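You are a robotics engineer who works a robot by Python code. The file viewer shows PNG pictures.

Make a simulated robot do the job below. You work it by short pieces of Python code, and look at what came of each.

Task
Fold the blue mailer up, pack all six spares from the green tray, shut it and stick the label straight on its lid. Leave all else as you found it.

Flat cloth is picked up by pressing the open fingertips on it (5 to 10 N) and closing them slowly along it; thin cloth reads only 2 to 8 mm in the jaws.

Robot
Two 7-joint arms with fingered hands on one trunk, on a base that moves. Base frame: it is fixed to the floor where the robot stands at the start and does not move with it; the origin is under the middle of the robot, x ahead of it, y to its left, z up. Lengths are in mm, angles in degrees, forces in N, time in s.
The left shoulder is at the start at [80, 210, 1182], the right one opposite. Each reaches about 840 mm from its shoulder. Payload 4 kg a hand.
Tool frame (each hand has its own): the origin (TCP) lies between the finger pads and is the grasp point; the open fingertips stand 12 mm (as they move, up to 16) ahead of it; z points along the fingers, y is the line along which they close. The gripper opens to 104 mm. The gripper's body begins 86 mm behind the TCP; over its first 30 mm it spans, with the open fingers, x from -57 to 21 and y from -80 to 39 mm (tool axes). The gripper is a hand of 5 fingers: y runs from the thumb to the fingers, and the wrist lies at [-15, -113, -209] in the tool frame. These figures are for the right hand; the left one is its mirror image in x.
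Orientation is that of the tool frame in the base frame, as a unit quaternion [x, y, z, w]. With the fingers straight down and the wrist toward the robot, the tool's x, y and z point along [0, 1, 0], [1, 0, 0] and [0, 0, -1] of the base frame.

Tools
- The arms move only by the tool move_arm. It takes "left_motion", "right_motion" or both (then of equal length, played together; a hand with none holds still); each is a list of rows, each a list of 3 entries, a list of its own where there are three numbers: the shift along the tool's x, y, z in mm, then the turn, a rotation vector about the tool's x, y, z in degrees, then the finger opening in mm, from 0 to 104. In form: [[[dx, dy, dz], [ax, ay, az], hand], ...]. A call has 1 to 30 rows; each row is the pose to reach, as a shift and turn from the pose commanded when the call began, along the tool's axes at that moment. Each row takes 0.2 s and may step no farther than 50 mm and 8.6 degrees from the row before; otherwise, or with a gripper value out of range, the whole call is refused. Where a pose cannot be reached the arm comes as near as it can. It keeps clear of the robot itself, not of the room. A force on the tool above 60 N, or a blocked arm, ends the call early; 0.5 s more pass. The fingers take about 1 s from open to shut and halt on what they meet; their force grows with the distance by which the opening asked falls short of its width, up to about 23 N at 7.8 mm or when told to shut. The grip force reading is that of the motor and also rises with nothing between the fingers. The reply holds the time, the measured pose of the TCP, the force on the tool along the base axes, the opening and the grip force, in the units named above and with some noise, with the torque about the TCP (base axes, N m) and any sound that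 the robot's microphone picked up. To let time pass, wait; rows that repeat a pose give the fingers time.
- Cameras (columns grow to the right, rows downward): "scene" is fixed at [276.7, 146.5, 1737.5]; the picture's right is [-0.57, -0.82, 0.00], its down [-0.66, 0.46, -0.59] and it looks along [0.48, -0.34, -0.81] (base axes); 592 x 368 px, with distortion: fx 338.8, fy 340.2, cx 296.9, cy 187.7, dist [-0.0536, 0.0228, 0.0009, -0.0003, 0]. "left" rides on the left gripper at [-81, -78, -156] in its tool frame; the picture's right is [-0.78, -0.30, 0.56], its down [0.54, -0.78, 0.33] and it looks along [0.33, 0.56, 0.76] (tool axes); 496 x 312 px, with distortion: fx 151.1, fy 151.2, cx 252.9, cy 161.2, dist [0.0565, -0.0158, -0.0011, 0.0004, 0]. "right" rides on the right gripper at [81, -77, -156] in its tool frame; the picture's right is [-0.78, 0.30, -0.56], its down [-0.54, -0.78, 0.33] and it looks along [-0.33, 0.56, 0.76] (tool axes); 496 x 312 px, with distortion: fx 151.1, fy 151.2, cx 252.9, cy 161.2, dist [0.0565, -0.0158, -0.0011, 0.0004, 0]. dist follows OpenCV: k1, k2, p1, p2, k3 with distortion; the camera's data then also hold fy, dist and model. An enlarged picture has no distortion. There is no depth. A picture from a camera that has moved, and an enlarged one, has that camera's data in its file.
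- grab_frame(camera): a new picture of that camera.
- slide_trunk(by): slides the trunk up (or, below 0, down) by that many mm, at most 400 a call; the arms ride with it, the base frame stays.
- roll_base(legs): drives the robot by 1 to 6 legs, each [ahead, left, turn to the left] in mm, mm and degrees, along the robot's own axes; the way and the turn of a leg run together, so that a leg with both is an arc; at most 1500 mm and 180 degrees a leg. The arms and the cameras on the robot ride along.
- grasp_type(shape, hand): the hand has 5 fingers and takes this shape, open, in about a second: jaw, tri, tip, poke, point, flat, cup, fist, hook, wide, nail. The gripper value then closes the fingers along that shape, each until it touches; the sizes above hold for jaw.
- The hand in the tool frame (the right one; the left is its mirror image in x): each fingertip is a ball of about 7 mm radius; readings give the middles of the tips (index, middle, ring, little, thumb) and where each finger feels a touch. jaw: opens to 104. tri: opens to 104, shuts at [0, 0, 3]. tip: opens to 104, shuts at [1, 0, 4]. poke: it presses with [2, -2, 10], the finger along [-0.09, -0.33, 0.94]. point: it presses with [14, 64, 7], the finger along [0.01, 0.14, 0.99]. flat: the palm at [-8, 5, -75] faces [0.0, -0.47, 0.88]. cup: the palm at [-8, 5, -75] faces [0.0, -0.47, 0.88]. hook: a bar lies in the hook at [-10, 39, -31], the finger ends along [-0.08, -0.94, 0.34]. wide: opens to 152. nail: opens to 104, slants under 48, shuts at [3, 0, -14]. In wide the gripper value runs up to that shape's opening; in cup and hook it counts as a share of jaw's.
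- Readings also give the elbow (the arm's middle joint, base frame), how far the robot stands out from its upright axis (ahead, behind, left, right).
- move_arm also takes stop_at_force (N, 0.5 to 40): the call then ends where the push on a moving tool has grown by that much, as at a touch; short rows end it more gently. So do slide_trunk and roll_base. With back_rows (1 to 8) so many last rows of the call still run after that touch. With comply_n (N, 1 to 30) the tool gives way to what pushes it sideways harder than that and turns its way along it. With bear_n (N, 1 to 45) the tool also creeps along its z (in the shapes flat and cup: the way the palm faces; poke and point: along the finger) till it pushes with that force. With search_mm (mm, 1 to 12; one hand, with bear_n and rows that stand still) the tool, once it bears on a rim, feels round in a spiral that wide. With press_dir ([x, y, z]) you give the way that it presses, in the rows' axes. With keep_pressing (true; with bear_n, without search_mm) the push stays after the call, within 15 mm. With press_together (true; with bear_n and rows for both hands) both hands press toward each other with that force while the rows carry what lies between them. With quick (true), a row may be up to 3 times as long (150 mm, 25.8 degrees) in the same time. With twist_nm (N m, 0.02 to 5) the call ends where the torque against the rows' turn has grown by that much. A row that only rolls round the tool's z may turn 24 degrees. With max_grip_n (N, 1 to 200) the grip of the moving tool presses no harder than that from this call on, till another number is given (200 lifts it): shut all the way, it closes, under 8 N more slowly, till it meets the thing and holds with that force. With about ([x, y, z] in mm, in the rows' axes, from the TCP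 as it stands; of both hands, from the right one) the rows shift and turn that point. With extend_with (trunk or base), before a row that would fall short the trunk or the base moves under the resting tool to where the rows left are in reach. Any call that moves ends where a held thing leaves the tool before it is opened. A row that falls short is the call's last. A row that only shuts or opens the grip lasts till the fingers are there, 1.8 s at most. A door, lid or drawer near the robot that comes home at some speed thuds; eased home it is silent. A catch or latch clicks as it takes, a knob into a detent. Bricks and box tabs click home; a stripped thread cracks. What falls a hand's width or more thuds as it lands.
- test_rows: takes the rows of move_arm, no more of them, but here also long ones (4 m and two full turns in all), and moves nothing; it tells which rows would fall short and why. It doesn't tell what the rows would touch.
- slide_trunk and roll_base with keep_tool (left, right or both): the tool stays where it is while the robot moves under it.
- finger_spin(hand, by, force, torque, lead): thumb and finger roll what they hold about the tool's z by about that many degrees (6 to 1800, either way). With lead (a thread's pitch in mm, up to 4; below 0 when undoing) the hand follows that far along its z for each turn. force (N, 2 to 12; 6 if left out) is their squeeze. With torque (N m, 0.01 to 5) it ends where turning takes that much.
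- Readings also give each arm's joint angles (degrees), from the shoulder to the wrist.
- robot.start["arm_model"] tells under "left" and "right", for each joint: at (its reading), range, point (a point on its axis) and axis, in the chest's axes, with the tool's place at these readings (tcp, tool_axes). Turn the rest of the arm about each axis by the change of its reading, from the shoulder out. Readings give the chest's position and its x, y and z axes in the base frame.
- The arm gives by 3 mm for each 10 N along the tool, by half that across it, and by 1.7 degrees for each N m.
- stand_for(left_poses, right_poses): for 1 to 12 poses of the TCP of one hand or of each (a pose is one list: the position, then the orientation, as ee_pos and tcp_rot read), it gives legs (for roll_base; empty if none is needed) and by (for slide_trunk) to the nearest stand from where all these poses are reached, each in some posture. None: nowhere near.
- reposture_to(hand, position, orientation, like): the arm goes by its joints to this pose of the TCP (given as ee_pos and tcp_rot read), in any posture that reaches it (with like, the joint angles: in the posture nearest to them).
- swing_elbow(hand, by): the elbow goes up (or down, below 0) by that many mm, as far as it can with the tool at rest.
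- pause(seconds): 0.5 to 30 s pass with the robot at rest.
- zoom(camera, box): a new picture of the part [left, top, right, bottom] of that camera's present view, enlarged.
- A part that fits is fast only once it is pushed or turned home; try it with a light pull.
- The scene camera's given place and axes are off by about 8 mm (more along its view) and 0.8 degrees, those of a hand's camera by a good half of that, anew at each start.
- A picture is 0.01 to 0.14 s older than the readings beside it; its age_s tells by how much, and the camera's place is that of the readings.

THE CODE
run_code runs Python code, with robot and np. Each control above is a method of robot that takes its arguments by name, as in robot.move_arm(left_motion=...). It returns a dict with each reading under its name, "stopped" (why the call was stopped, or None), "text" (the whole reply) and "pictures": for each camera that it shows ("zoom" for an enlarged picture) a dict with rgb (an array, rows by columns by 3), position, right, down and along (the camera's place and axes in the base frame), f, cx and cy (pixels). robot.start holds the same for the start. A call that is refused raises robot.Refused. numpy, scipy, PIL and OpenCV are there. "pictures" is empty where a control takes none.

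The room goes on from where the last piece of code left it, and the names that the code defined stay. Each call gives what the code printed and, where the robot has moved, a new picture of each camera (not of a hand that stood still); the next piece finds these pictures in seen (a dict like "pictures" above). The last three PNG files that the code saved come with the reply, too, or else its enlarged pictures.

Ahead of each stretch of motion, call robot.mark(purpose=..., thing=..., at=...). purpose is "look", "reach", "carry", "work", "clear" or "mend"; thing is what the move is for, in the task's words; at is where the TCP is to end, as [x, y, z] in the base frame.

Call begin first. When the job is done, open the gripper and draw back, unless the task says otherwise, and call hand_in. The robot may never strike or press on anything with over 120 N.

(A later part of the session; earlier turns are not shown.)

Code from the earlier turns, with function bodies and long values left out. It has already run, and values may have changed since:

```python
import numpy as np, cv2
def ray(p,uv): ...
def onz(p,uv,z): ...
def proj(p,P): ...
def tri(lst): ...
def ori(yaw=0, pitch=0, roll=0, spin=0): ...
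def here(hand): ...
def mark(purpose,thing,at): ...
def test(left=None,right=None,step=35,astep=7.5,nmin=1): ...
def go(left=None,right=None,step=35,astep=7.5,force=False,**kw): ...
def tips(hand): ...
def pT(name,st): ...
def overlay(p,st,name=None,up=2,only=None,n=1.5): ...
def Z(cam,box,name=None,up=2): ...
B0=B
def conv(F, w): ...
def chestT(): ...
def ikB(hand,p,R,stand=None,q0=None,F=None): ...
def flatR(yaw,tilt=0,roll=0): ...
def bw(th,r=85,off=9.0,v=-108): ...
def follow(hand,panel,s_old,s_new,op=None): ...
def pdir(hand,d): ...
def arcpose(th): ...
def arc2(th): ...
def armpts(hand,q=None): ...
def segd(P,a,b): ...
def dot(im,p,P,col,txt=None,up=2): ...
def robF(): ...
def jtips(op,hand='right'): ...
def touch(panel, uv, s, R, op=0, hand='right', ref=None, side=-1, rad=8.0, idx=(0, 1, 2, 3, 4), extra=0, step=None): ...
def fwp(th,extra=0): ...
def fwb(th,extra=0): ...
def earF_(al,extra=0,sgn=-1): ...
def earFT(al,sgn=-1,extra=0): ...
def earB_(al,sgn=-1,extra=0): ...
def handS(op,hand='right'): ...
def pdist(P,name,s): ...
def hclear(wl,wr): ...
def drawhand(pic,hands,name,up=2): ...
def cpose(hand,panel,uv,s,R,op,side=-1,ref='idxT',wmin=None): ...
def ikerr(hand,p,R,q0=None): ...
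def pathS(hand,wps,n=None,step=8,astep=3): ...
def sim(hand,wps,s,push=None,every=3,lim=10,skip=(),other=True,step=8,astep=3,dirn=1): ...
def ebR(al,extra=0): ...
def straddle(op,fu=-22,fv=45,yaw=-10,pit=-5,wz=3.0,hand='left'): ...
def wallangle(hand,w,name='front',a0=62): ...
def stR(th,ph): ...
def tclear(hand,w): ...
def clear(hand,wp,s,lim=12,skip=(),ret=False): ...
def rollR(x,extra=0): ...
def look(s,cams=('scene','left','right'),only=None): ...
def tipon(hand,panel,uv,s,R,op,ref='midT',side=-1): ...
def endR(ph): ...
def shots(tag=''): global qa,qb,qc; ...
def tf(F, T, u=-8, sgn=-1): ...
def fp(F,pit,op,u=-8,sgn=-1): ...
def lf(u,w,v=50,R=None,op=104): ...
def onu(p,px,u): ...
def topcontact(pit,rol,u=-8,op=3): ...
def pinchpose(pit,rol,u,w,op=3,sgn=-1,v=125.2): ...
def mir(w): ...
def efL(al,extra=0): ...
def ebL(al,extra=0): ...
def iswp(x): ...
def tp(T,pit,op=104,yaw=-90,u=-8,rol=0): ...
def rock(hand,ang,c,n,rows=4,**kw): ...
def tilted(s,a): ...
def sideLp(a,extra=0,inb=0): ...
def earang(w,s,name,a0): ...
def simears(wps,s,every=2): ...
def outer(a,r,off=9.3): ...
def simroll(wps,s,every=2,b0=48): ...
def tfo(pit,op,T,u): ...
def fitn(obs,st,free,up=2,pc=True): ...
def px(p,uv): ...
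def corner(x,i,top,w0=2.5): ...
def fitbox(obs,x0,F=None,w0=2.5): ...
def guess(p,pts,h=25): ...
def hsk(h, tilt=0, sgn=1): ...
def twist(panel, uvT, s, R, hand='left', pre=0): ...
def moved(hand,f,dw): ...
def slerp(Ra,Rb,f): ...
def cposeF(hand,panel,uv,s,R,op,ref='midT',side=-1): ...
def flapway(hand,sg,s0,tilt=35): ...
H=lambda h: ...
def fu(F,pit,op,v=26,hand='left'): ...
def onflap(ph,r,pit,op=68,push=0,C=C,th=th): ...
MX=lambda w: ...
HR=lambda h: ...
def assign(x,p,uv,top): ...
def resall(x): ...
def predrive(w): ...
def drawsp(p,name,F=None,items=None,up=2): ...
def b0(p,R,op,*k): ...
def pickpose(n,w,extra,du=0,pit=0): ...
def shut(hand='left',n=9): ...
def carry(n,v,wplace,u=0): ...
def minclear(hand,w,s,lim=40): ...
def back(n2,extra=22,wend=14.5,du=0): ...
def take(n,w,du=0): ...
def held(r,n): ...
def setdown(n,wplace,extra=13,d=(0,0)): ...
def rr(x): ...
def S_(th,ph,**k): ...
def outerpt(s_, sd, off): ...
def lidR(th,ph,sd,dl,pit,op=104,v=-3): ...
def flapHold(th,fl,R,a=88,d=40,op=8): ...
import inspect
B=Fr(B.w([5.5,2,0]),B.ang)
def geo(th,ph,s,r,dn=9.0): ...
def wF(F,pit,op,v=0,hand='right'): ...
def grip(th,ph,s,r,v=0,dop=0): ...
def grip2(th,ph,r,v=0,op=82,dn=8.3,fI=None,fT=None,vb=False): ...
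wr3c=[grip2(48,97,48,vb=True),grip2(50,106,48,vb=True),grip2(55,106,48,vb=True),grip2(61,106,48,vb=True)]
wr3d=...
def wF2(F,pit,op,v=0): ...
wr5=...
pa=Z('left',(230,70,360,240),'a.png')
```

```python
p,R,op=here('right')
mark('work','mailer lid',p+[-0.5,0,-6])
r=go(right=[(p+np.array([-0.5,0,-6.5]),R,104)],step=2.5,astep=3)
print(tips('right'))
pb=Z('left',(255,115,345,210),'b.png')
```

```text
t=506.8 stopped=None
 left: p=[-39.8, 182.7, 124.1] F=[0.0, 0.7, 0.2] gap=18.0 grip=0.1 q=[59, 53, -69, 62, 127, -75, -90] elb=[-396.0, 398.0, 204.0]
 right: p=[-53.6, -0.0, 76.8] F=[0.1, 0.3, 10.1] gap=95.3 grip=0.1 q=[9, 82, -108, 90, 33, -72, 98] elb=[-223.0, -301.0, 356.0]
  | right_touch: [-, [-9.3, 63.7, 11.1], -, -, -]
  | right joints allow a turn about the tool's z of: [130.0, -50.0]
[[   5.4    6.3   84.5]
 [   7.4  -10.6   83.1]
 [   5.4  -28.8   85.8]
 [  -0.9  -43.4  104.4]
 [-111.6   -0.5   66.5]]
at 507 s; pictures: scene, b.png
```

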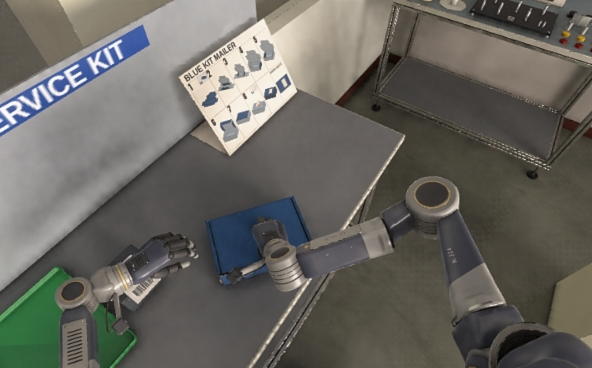

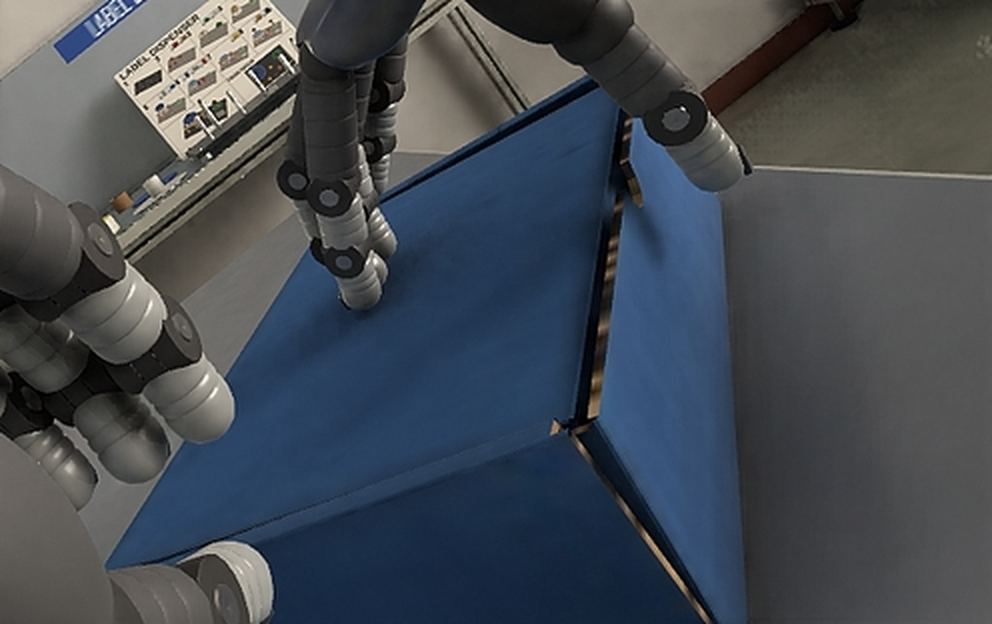

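```python
p,R,op=here('right')
wr6=[(p+np.array([0,0,14]),R,104,7),(p+np.array([8,-20,45]),ori(10,11),90),(np.array([0,-105,150.]),ori(38,24),45),(np.array([22,-135,140.]),ori(55,30),8)]
print(test(right=wr6,step=30,astep=7))
mark('clear','mailer lid',wr6[-1][0])
r=go(right=wr6,step=30,astep=7)
pb=Z('left',(255,115,345,210),'b.png')
pc=Z('scene',(190,170,330,300),'c.png')
```

```text
(True, '11 rows: every row is in reach')
t=512.0 stopped=None
 left: p=[-38.7, 183.0, 123.8] F=[-0.7, 0.2, -0.4] gap=18.0 grip=0.1 q=[59, 53, -69, 62, 127, -75, -90] elb=[-396.0, 399.0, 204.0]
 right: p=[23.5, -137.6, 134.8] F=[0.5, 0.7, 0.2] gap=9.1 grip=0.0 q=[41, 95, -126, 74, 28, 27, 65] elb=[-296.0, -438.0, 428.0]
  | right joints allow a turn about the tool's z of: [210.0, -200.0]
at 512 s; pictures: scene, right, b.png, c.png
```

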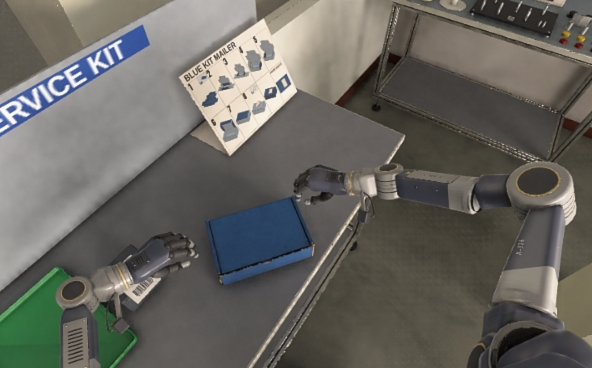

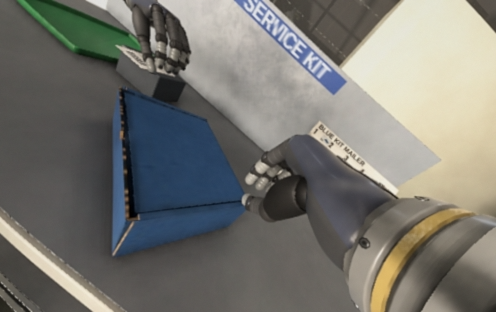

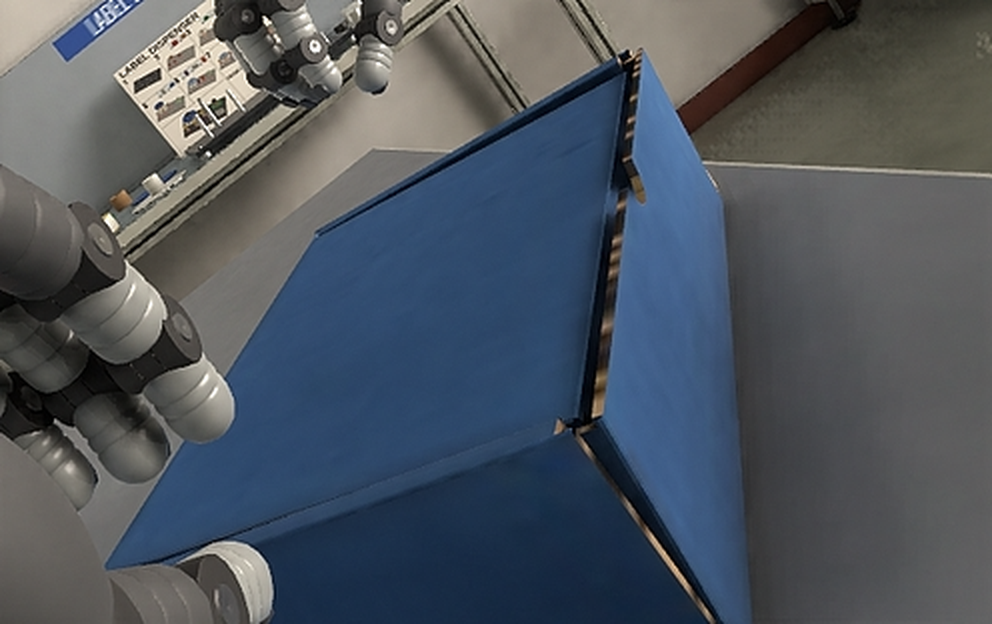

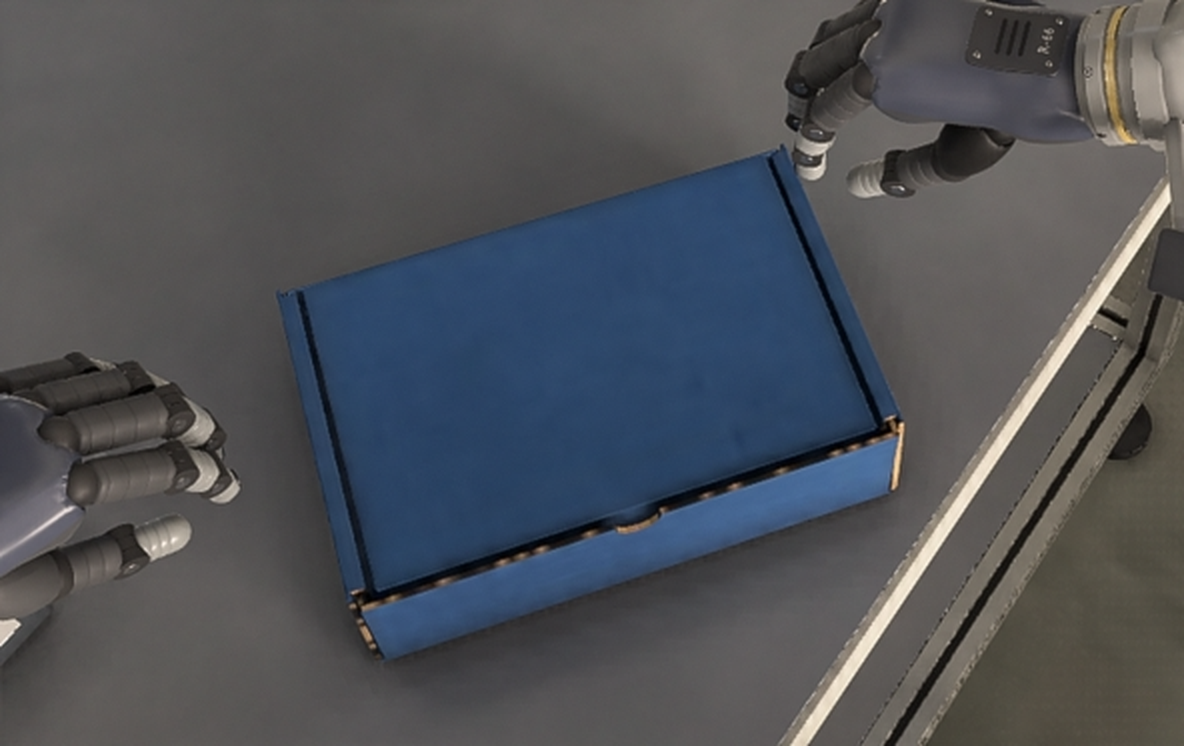

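```python
pr=Z('right',(95,75,265,265),'a.png')
pl2=Z('right',(105,30,195,110),'b.png')
pk=Z('scene',(225,65,305,125),'c.png')
```

```text
at 512 s; pictures: a.png, b.png, c.png
```

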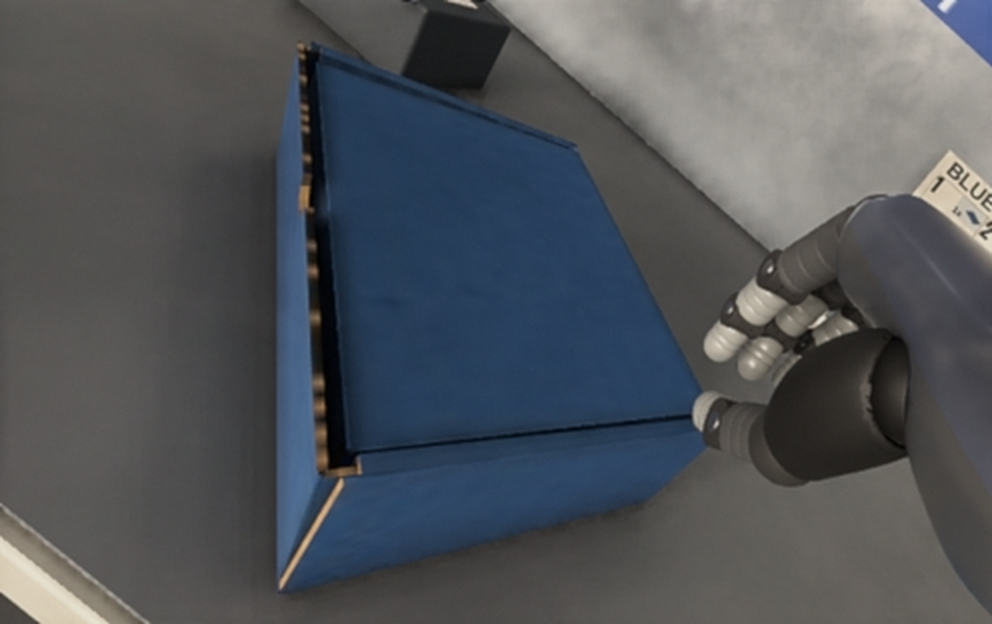

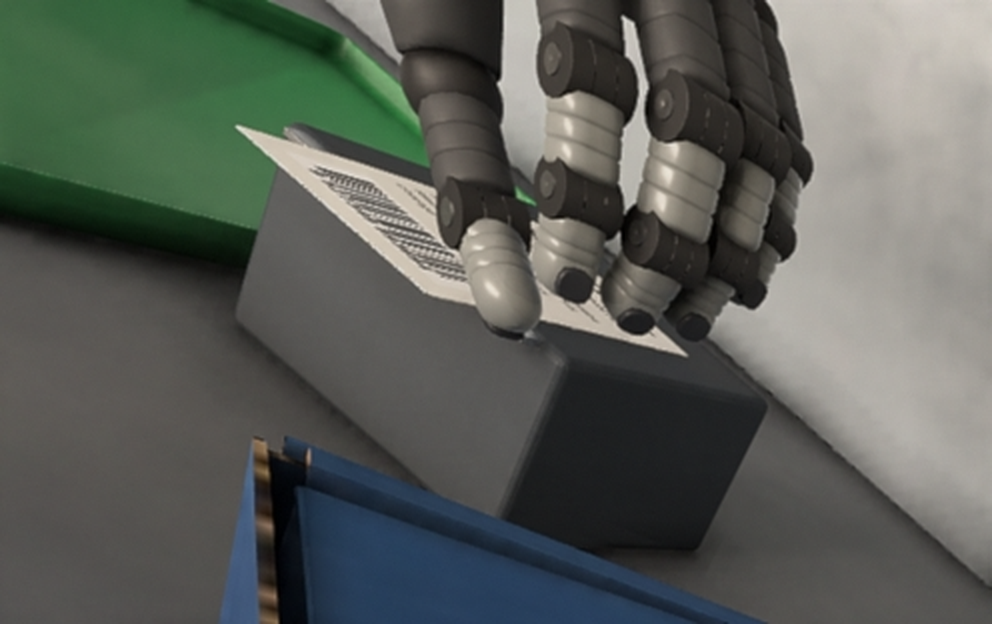

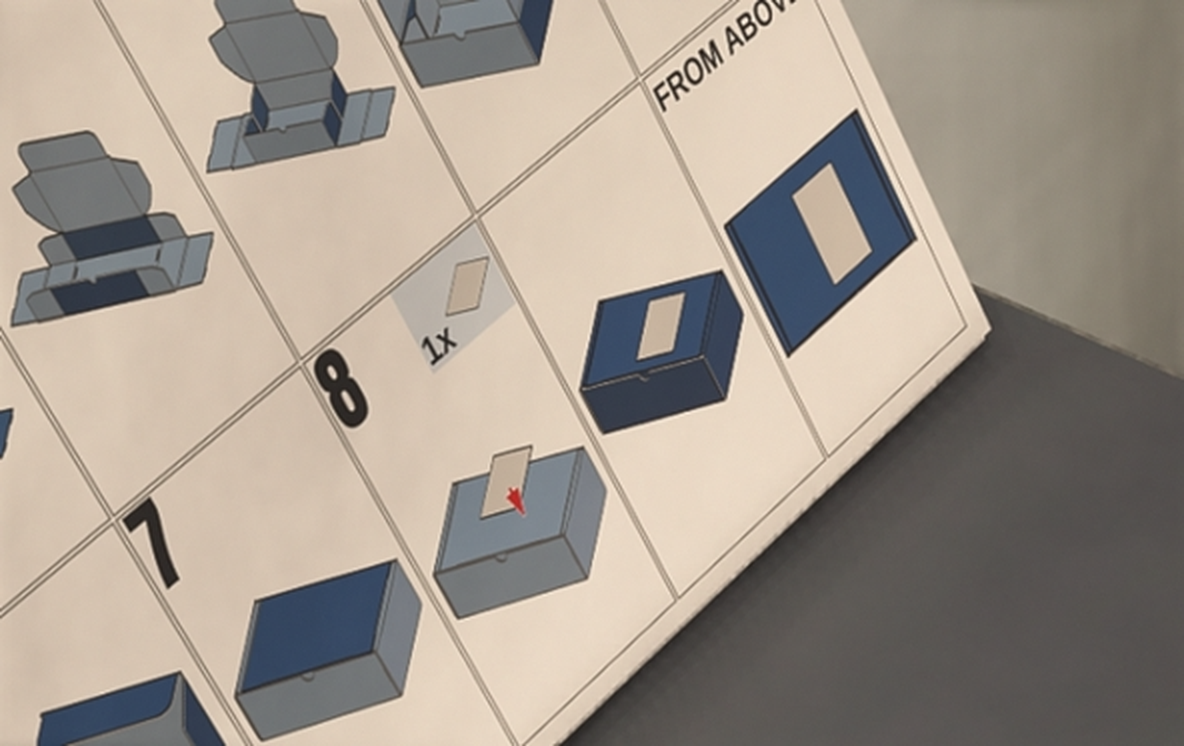

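```python
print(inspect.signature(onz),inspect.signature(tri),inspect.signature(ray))
def hitB(p,pix,w,F=None):
    F=B if F is None else F
    return F.l(np.array(onz(p,np.array(pix)/2,F.o[2]+w)).reshape(-1)[:3])
for nm,p_,L in (('scene',pc,[('bl',(302,290),78),('br',(768,153),78),('fr',(880,426),73.5),('fl',(375,591),73.5)]),
                ('right',pr,[('bl',(567,150),78),('fr',(350,451),73.5),('fl',(320,62),73.5)]),
                ('left',pb,[('br',(322,236),78),('fr',(624,72),73.5)])):
    for k,pix,w in L: print(nm,k,hitB(p_,pix,w))
for k,pix in (('nl',(235,125)),('nr',(427,294)),('fr',(687,354))):
    print(k,[hitB(pl2,pix,w,B0) for w in (70,73)])
print(B0.l(B.w([0,0,0])), B.ang-B0.ang)
```

```text
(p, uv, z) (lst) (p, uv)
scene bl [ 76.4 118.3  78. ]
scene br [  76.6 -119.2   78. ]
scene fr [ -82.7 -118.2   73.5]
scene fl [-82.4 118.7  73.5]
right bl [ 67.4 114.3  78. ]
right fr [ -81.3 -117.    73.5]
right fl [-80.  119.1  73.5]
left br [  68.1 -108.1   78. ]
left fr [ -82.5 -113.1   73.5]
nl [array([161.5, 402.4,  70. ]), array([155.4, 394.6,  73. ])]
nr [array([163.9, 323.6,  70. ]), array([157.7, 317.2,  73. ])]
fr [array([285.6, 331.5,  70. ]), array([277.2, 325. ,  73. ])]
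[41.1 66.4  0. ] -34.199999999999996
at 512 s; pictures: none, as the robot has not moved
```

```python
p,R,op=here('left'); p0=B0.l(B.w(p)); print(p0)
PL=62
wlA=[b0([108,275,134],ori(-78,43),24),b0([108,315,128],ori(-42,47),32),b0([114,345,102],ori(-10,56),40),b0([124,351,77],ori(1,PL),40)]
wlB=[b0([167,351,75],ori(1,PL),36)]
wlC=[b0([160,351,105],ori(1,PL),0),(np.array([-60,200,135.]),ori(22,PL),0),(np.array([-45,0,125.]),ori(0,PL),0),(np.array([-45,0,102.]),ori(0,PL),0)]
print(test(left=wlA,step=30,astep=7))
print(test(left=wlA+wlB+wlC,step=48,astep=8.4))
st=S_(91.5,93)
P=pathS('left',wlA+wlB+wlC)
print(type(P),len(P))
for w in wlA+wlB+wlC:
    S,rad,nm=handS(w[2],'left'); Q=w[0]+(w[1]@S.T).T
    i=np.argmin(Q[:,2]-rad); print(w[0],'lowest',nm[i],round(Q[i,2]-rad[i],1),clear('left',w,st,lim=45,ret=True))
```

```text
[111.9 239.5 123.8]
(True, '16 rows: every row is in reach')
(True, '23 rows: every row is in reach')
<class 'tuple'> 2
[-61.9 210.2 134. ] lowest thbT 110.5 {}
[-84.4 243.3 128. ] lowest thbT 100.8 {}
[-96.3 271.5 102. ] lowest thbT 69.5 {}
[-91.4 282.   77. ] lowest cufT 29.3 {'table': (29.3, 'cufT')}
[-55.8 306.2  75. ] lowest cufT 27.3 {'table': (27.3, 'cufT')}
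[-61.6 302.3 105. ] lowest cufT 57.3 {}
[-60. 200. 135.] lowest cufT 87.3 {}
[-45.   0. 125.] lowest cufT 77.3 {'front': (30.0, 'thb2', [-156.0, -10.0], 1), 'lid': (30.7, 'thb2', [303.0, -1.0], -1), 'tuck': (32.2, 'thb2', [316.0, -1.0], 1)}
[-45.   0. 102.] lowest cufT 54.3 {'front': (8.0, 'thb2', [-156.0, -10.0], 1), 'lid': (7.7, 'thb2', [303.0, -1.0], -1), 'tuck': (9.5, 'thb2', [316.0, -2.0], 1)}
at 512 s; pictures: scene
```

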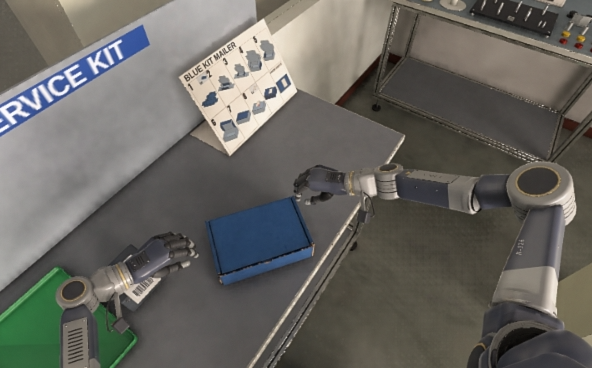

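```python
mark('reach','label',wlA[-1][0])
r=go(left=wlA,step=30,astep=7)
p,R,op=here('left'); print(B0.l(B.w(p))); print(np.array([B0.l(B.w(t)) for t in tips('left')]))
pa=Z('left',(200,100,330,230),'a.png')
pb=Z('right',(85,20,195,110),'b.png')
pc=Z('scene',(85,235,175,320),'c.png')
```

```text
t=516.4 stopped=None
 left: p=[-91.0, 282.6, 75.4] F=[0.2, -0.0, 0.1] gap=38.8 grip=0.1 q=[88, 32, -132, 94, 102, 80, -71] elb=[-509.0, 358.0, 145.0]
 right: p=[23.5, -136.4, 136.0] F=[0.2, 0.5, -0.8] gap=6.7 grip=0.1 q=[41, 95, -126, 74, 28, 27, 66] elb=[-296.0, -442.0, 429.0]
  | left joints allow a turn about the tool's z of: [110.0, -90.0]
[124.6 351.3  75.4]
[[140.7 345.   96.9]
 [140.3 361.8  97.4]
 [137.4 378.8 100.5]
 [127.8 393.8 107.5]
 [115.  351.1  49.5]]
at 516 s; pictures: scene, left, a.png, b.png, c.png
```

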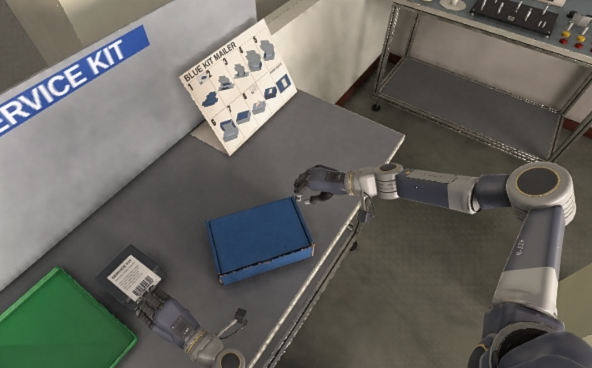

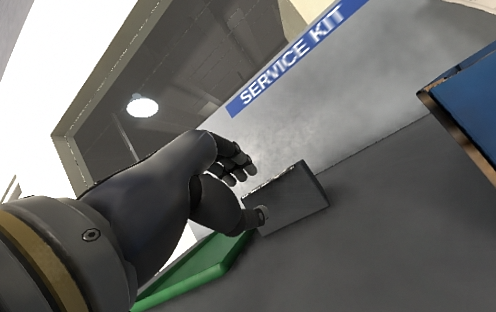

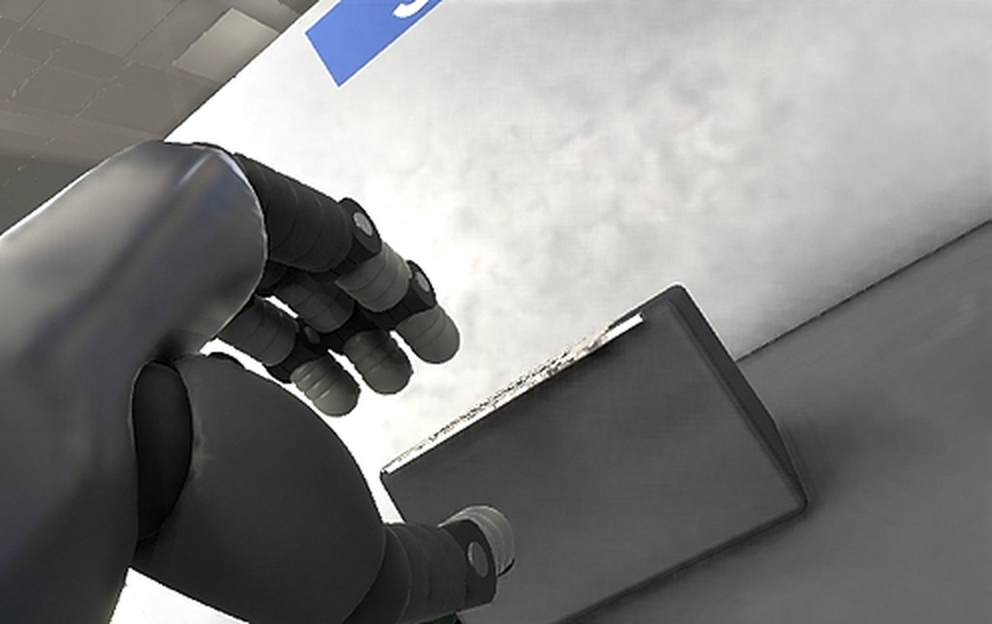

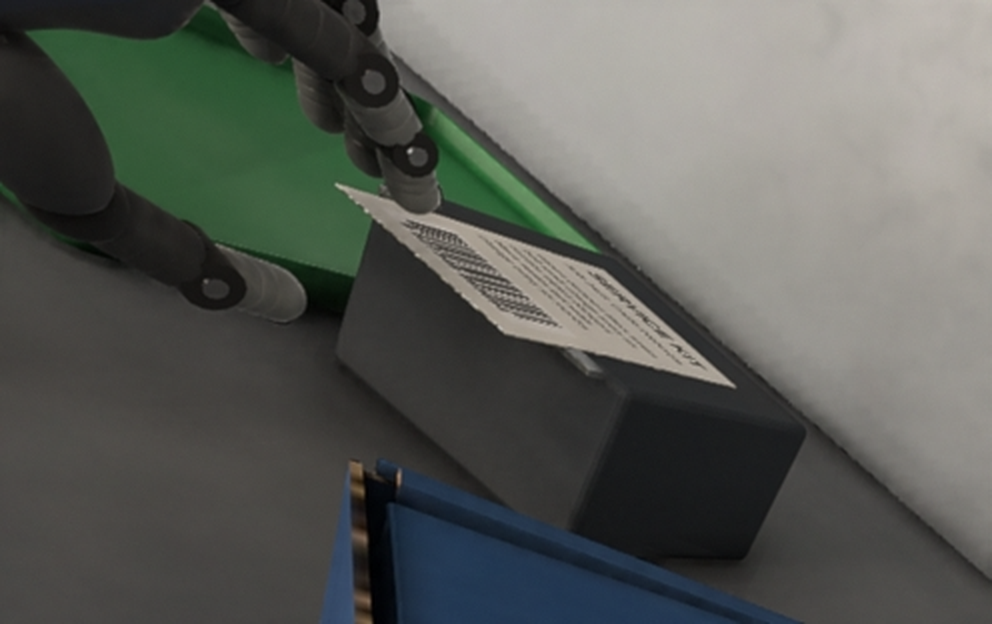

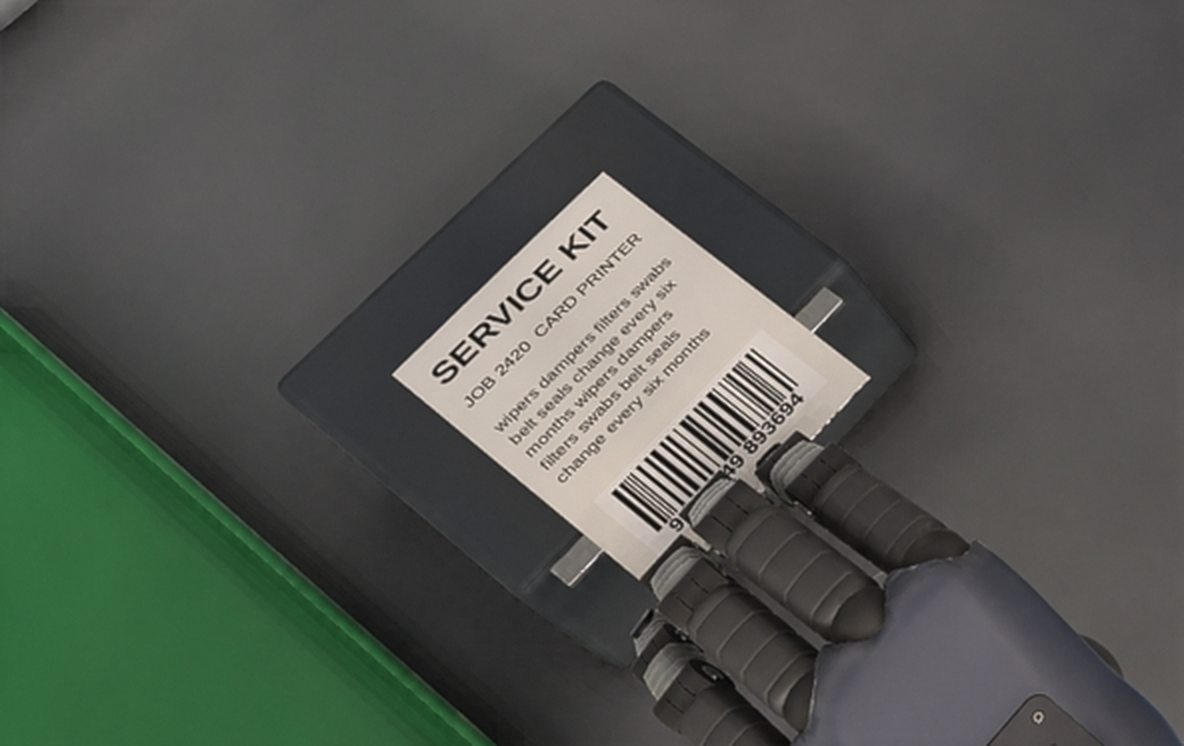

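```python
T=tips('left')
for nm,p_ in (('left',pa),('right',pb),('scene',pc)):
    print(nm,[np.round(np.array(proj(p_,B.w(t))).ravel()*2,0).tolist() for t in T])
def tr(*l): 
    o=tri([(p_,np.array(x)/2) for p_,x in l]); return o
for k,l in dict(nr=[(pa,(642,317)),(pc,(871,378)),(pb,(505,336))],nl=[(pa,(384,470)),(pc,(642,580)),(pb,(336,183))],nr2=[(pa,(642,317)),(pc,(871,378))],nl2=[(pa,(384,470)),(pc,(642,580))],fr=[(pc,(604,172)),(pb,(735,387))]).items():
    o=tr(*l); print(k,B0.l(o[0] if isinstance(o,tuple) else o),o[1] if isinstance(o,tuple) else '')
for w in (71,73):
    print(w,[hitB(pc,x,w,B0).round(1).tolist() for x in ((871,378),(642,580),(604,172),(392,374),(822,307),(575,560))])
print(B0.l(np.array(pa['position'])))
```

```text
left [[435.0, 338.0], [388.0, 367.0], [334.0, 389.0], [266.0, 400.0], [479.0, 537.0]]
right [[411.0, 192.0], [372.0, 156.0], [326.0, 108.0], [263.0, 40.0], [274.0, 293.0]]
scene [[778.0, 465.0], [729.0, 515.0], [681.0, 568.0], [649.0, 628.0], [878.0, 593.0]]
nr [152.4 305.4  74.1] [8.5 6.3 3. ]
nl [156.3 388.9  74.1] [1.1 2.2 1.9]
nr2 [155.3 304.4  71.5] [7.2 7.2]
nl2 [157.9 388.6  73.3] [1.3 1.3]
fr [266.8 315.2  75.8] [1.2 1.2]
71 [[153.9, 311.5, 71.0], [160.0, 387.6, 71.0], [269.0, 315.6, 71.0], [266.5, 391.9, 71.0], [182.3, 305.5, 71.0], [179.5, 395.0, 71.0]]
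73 [[152.8, 311.7, 73.0], [158.9, 387.6, 73.0], [267.6, 315.7, 73.0], [265.1, 391.8, 73.0], [181.1, 305.6, 73.0], [178.4, 394.9, 73.0]]
[-44.4 268.9  78.3]
at 516 s; pictures: none, as the robot has not moved
```

```python
w1=[b0([150,350.5,75.3],ori(2,PL),34),b0([165,350.2,75.2],ori(2,PL),26)]
mark('reach','label',w1[-1][0])
r=go(left=w1,step=14,astep=5)
p,R,op=here('left'); print(B0.l(B.w(p)))
if r['stopped'] is None and np.linalg.norm(p-w1[-1][0])<3.5:
    r=shut('left',12)
print(np.array([B0.l(B.w(t)) for t in tips('left')]))
pa=Z('left',(200,110,330,230),'a.png')
pb=Z('right',(85,20,195,110),'b.png')
pc=Z('scene',(85,235,175,320),'c.png')
```

```text
t=517.6 stopped=None
 left: p=[-56.1, 304.0, 75.6] F=[-0.1, 0.2, -0.5] gap=28.6 grip=9.2 q=[83, 30, -120, 89, 102, 74, -71] elb=[-497.0, 349.0, 133.0]
 right: p=[23.4, -136.4, 136.1] F=[-0.5, -0.0, 1.3] gap=6.7 grip=0.0 q=[41, 95, -126, 74, 28, 27, 66] elb=[-296.0, -442.0, 429.0]
  | left joints allow a turn about the tool's z of: [110.0, -260.0]
[165.6 349.3  75.6]
t=519.1 stopped=None
 left: p=[-56.2, 304.4, 77.0] F=[0.0, -0.4, 5.1] gap=1.3 grip=12.3 q=[83, 30, -120, 89, 102, 74, -71] elb=[-497.0, 349.0, 133.0]
  | left_mean force: [-0.15, -0.19, 1.24]
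  | left_touch: [[-6.4, 3.2, 5.1], [12.2, 4.6, 8.2], [28.7, 1.2, 2.9], -, [-0.8, -3.2, -5.8]]
  | right_mean force: [0.11, -0.3, 0.34]
  | left joints allow a turn about the tool's z of: [110.0, -260.0]
[[173.1 344.2  81.5]
 [172.1 361.1  82.2]
 [168.  378.   82. ]
 [155.5 392.4  87.1]
 [163.9 349.1  69.7]]
at 519 s; pictures: scene, left, a.png, b.png, c.png
```

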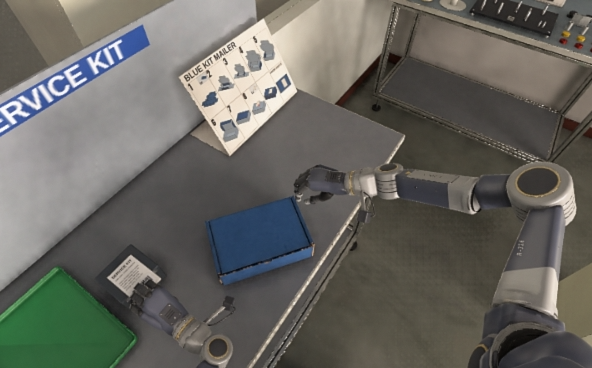

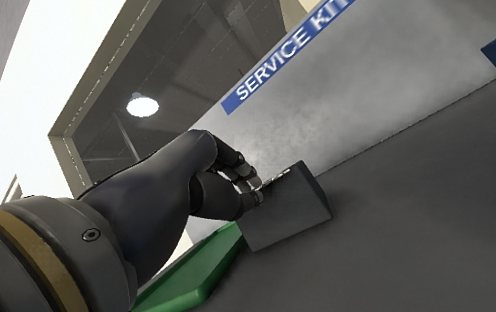

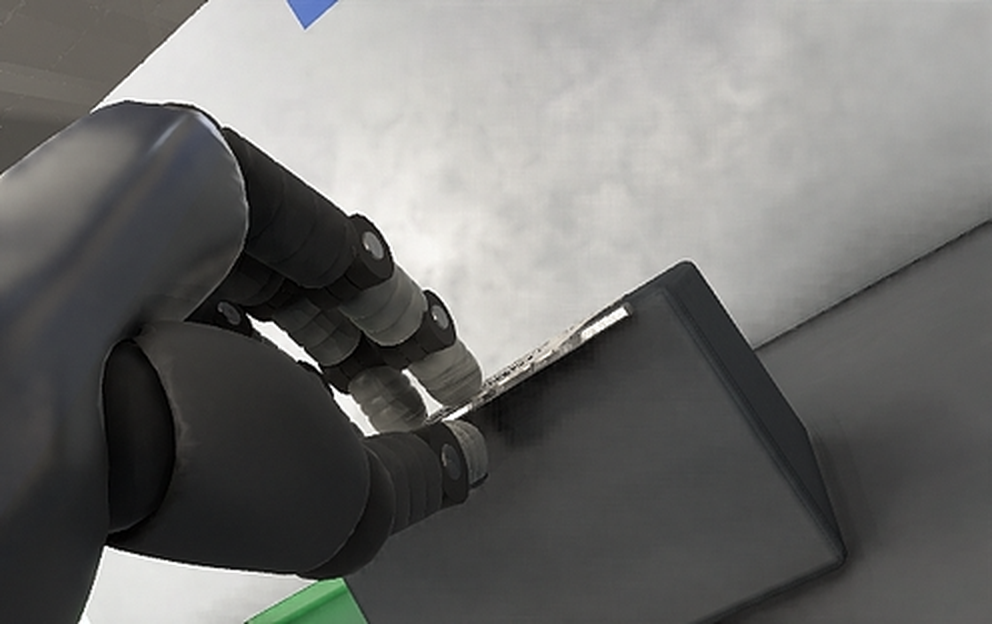

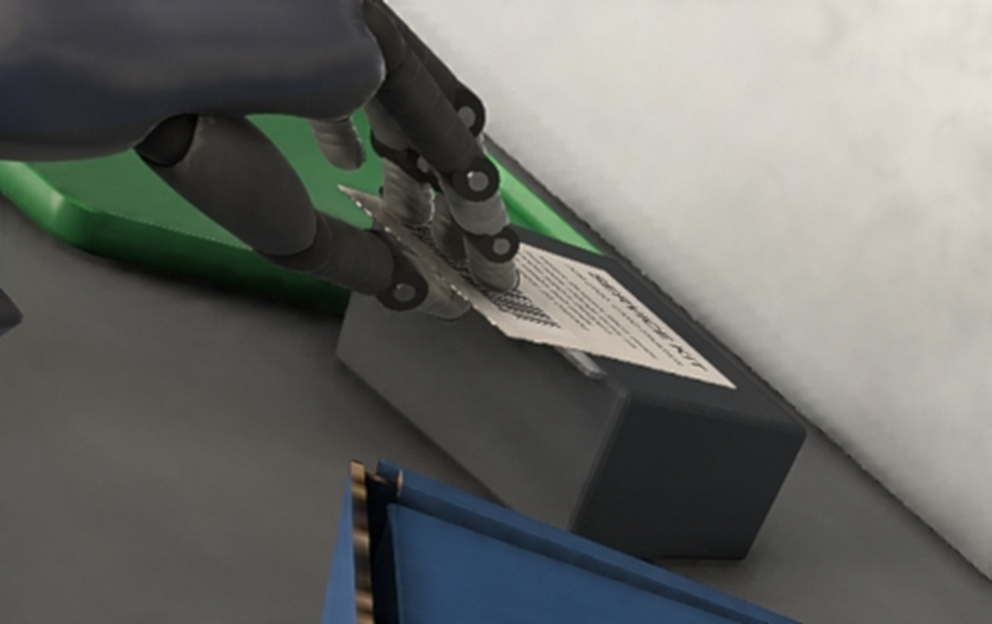

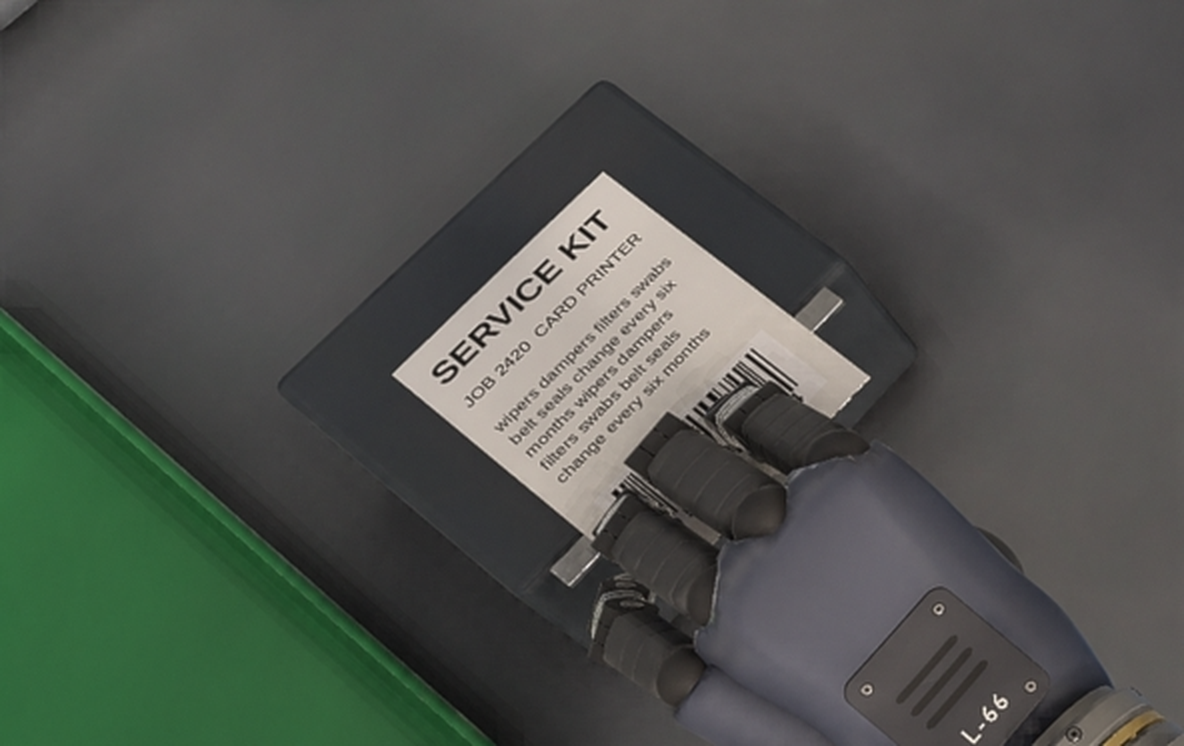

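```python
p,R,op=here('left'); q=B0.l(B.w(p))
w2=[b0(q+[-5,-0.2,6],ori(2,PL),0),b0(q+[-10,-0.4,16],ori(2,PL),0)]
mark('work','label',w2[-1][0])
r=go(left=w2,step=4.5,astep=5,stop_at_force=16)
print(np.array([B0.l(B.w(t)) for t in tips('left')]))
pa=Z('left',(200,110,330,230),'a.png')
pb=Z('right',(85,20,195,110),'b.png')
pc=Z('scene',(85,235,175,320),'c.png')
```

```text
t=520.6 stopped=None
 left: p=[-64.2, 297.3, 92.8] F=[-0.7, 0.2, 0.2] gap=1.2 grip=12.0 q=[85, 30, -121, 94, 103, 75, -75] elb=[-504.0, 350.0, 136.0]
 right: p=[23.3, -136.4, 136.0] F=[0.6, 0.4, -1.0] gap=6.7 grip=0.0 q=[41, 95, -126, 74, 28, 27, 66] elb=[-296.0, -442.0, 429.0]
  | left_touch: [[-5.9, 0.9, 3.8], [10.3, 0.0, 3.9], [25.5, -2.8, 0.2], -, [-1.1, -0.1, 1.7]]
  | left joints allow a turn about the tool's z of: [110.0, -260.0]
[[160.3 344.2  96.8]
 [159.6 359.6  96. ]
 [154.5 374.9  95. ]
 [143.5 391.1 101.6]
 [154.6 347.2  88.2]]
at 521 s; pictures: scene, left, a.png, b.png, c.png
```

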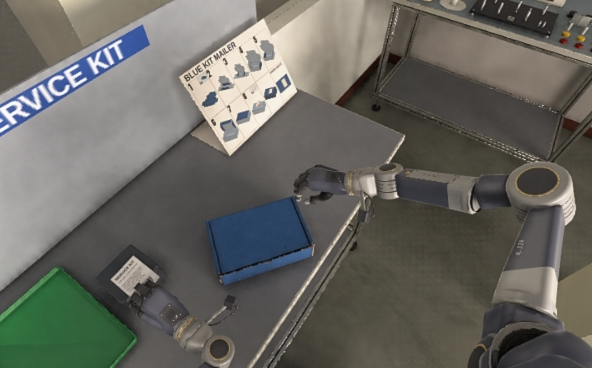

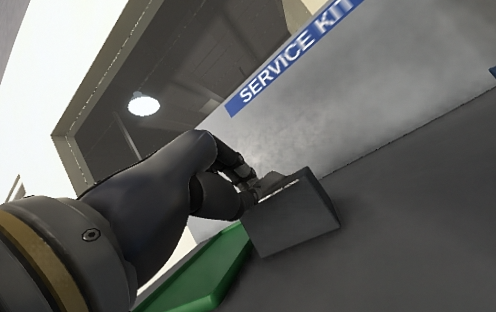

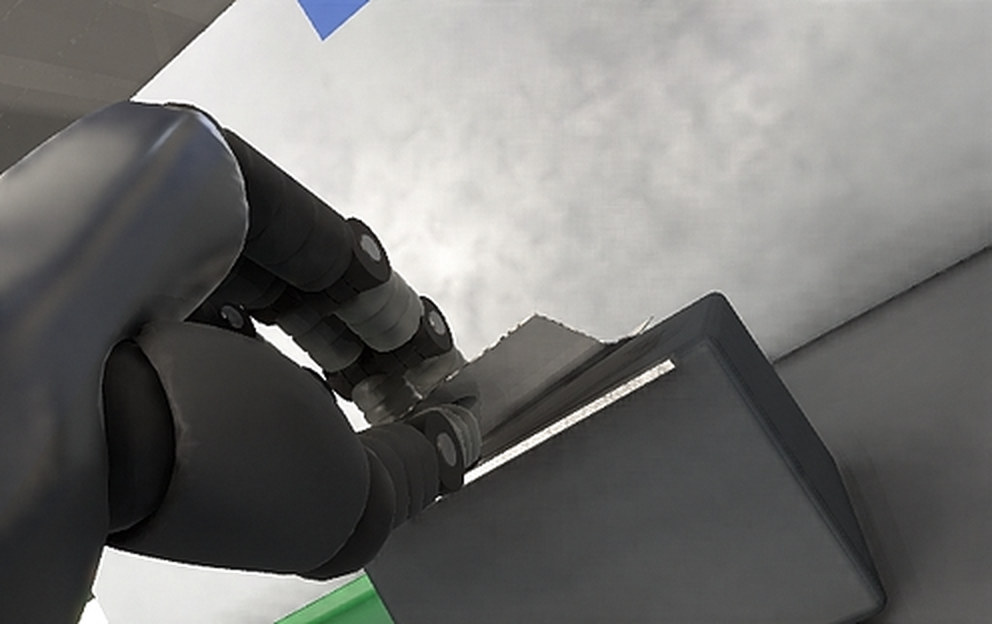

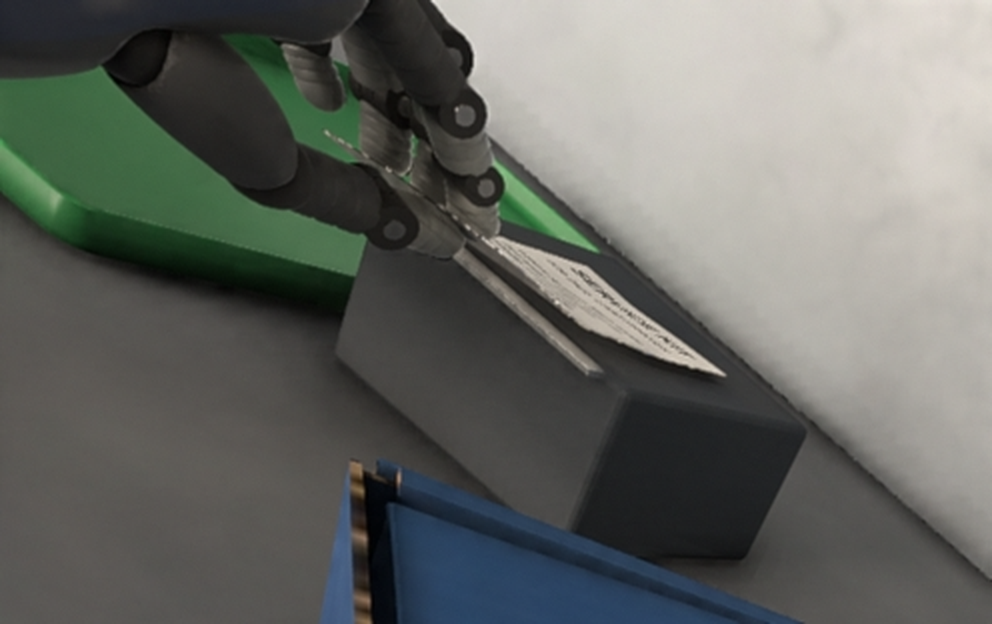

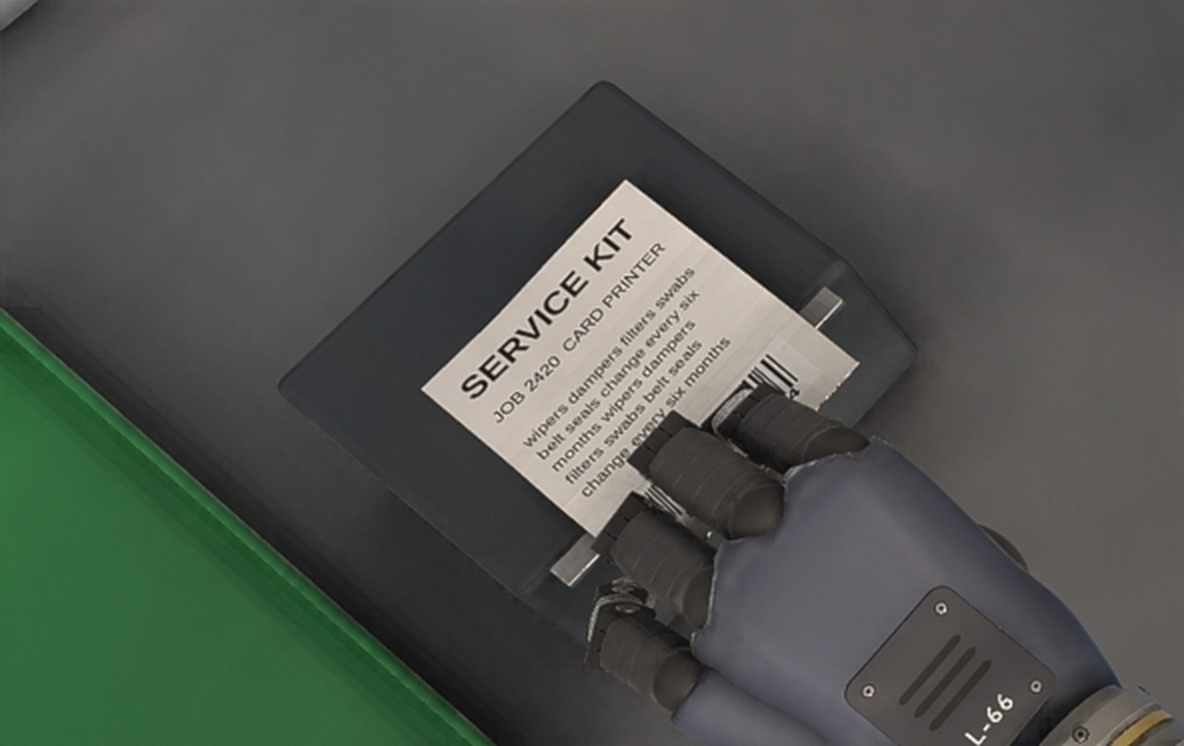

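```python
p,R,op=here('left')
w3=[(p+np.array([-4,-4,26]),ori(36,PL),0,14),(np.array([-70,278,160.]),ori(33,PL),0,22),(np.array([-62,205,186.]),ori(23,PL),0),(np.array([-46,60,186.]),ori(6,PL),0),(np.array([-42,0,184.]),ori(0,PL),0,22)]
print(test(left=w3,step=32,astep=6))
mark('carry','label',w3[-1][0])
r=go(left=w3,step=32,astep=6)
print(tips('left'))
pa=Z('left',(200,110,360,260),'a.png')
pb=Z('right',(95,20,265,230),'b.png')
pc=Z('scene',(190,170,330,300),'c.png')
```

```text
(True, '14 rows: every row is in reach')
t=524.5 stopped=None
 left: p=[-44.4, 1.8, 184.8] F=[-0.3, -0.5, 0.4] gap=0.0 grip=12.0 q=[38, 20, -91, 102, 106, 58, -96] elb=[-432.0, 268.0, 111.0]
 right: p=[23.6, -136.9, 136.0] F=[0.2, -0.5, 0.1] gap=6.7 grip=0.1 q=[41, 95, -126, 74, 28, 27, 65] elb=[-296.0, -442.0, 429.0]
  | left_touch: [[-5.5, 1.2, 2.7], [11.2, 1.6, 2.7], -, -, [-0.6, 0.0, 2.7]]
  | left joints allow a turn about the tool's z of: [90.0, -260.0]
[[-38.7  -5.3 187.2]
 [-37.9  13.2 188.3]
 [-44.6  28.7 186.8]
 [-54.4  45.  193.6]
 [-44.6   1.6 179.5]]
at 525 s; pictures: scene, left, a.png, b.png, c.png
```

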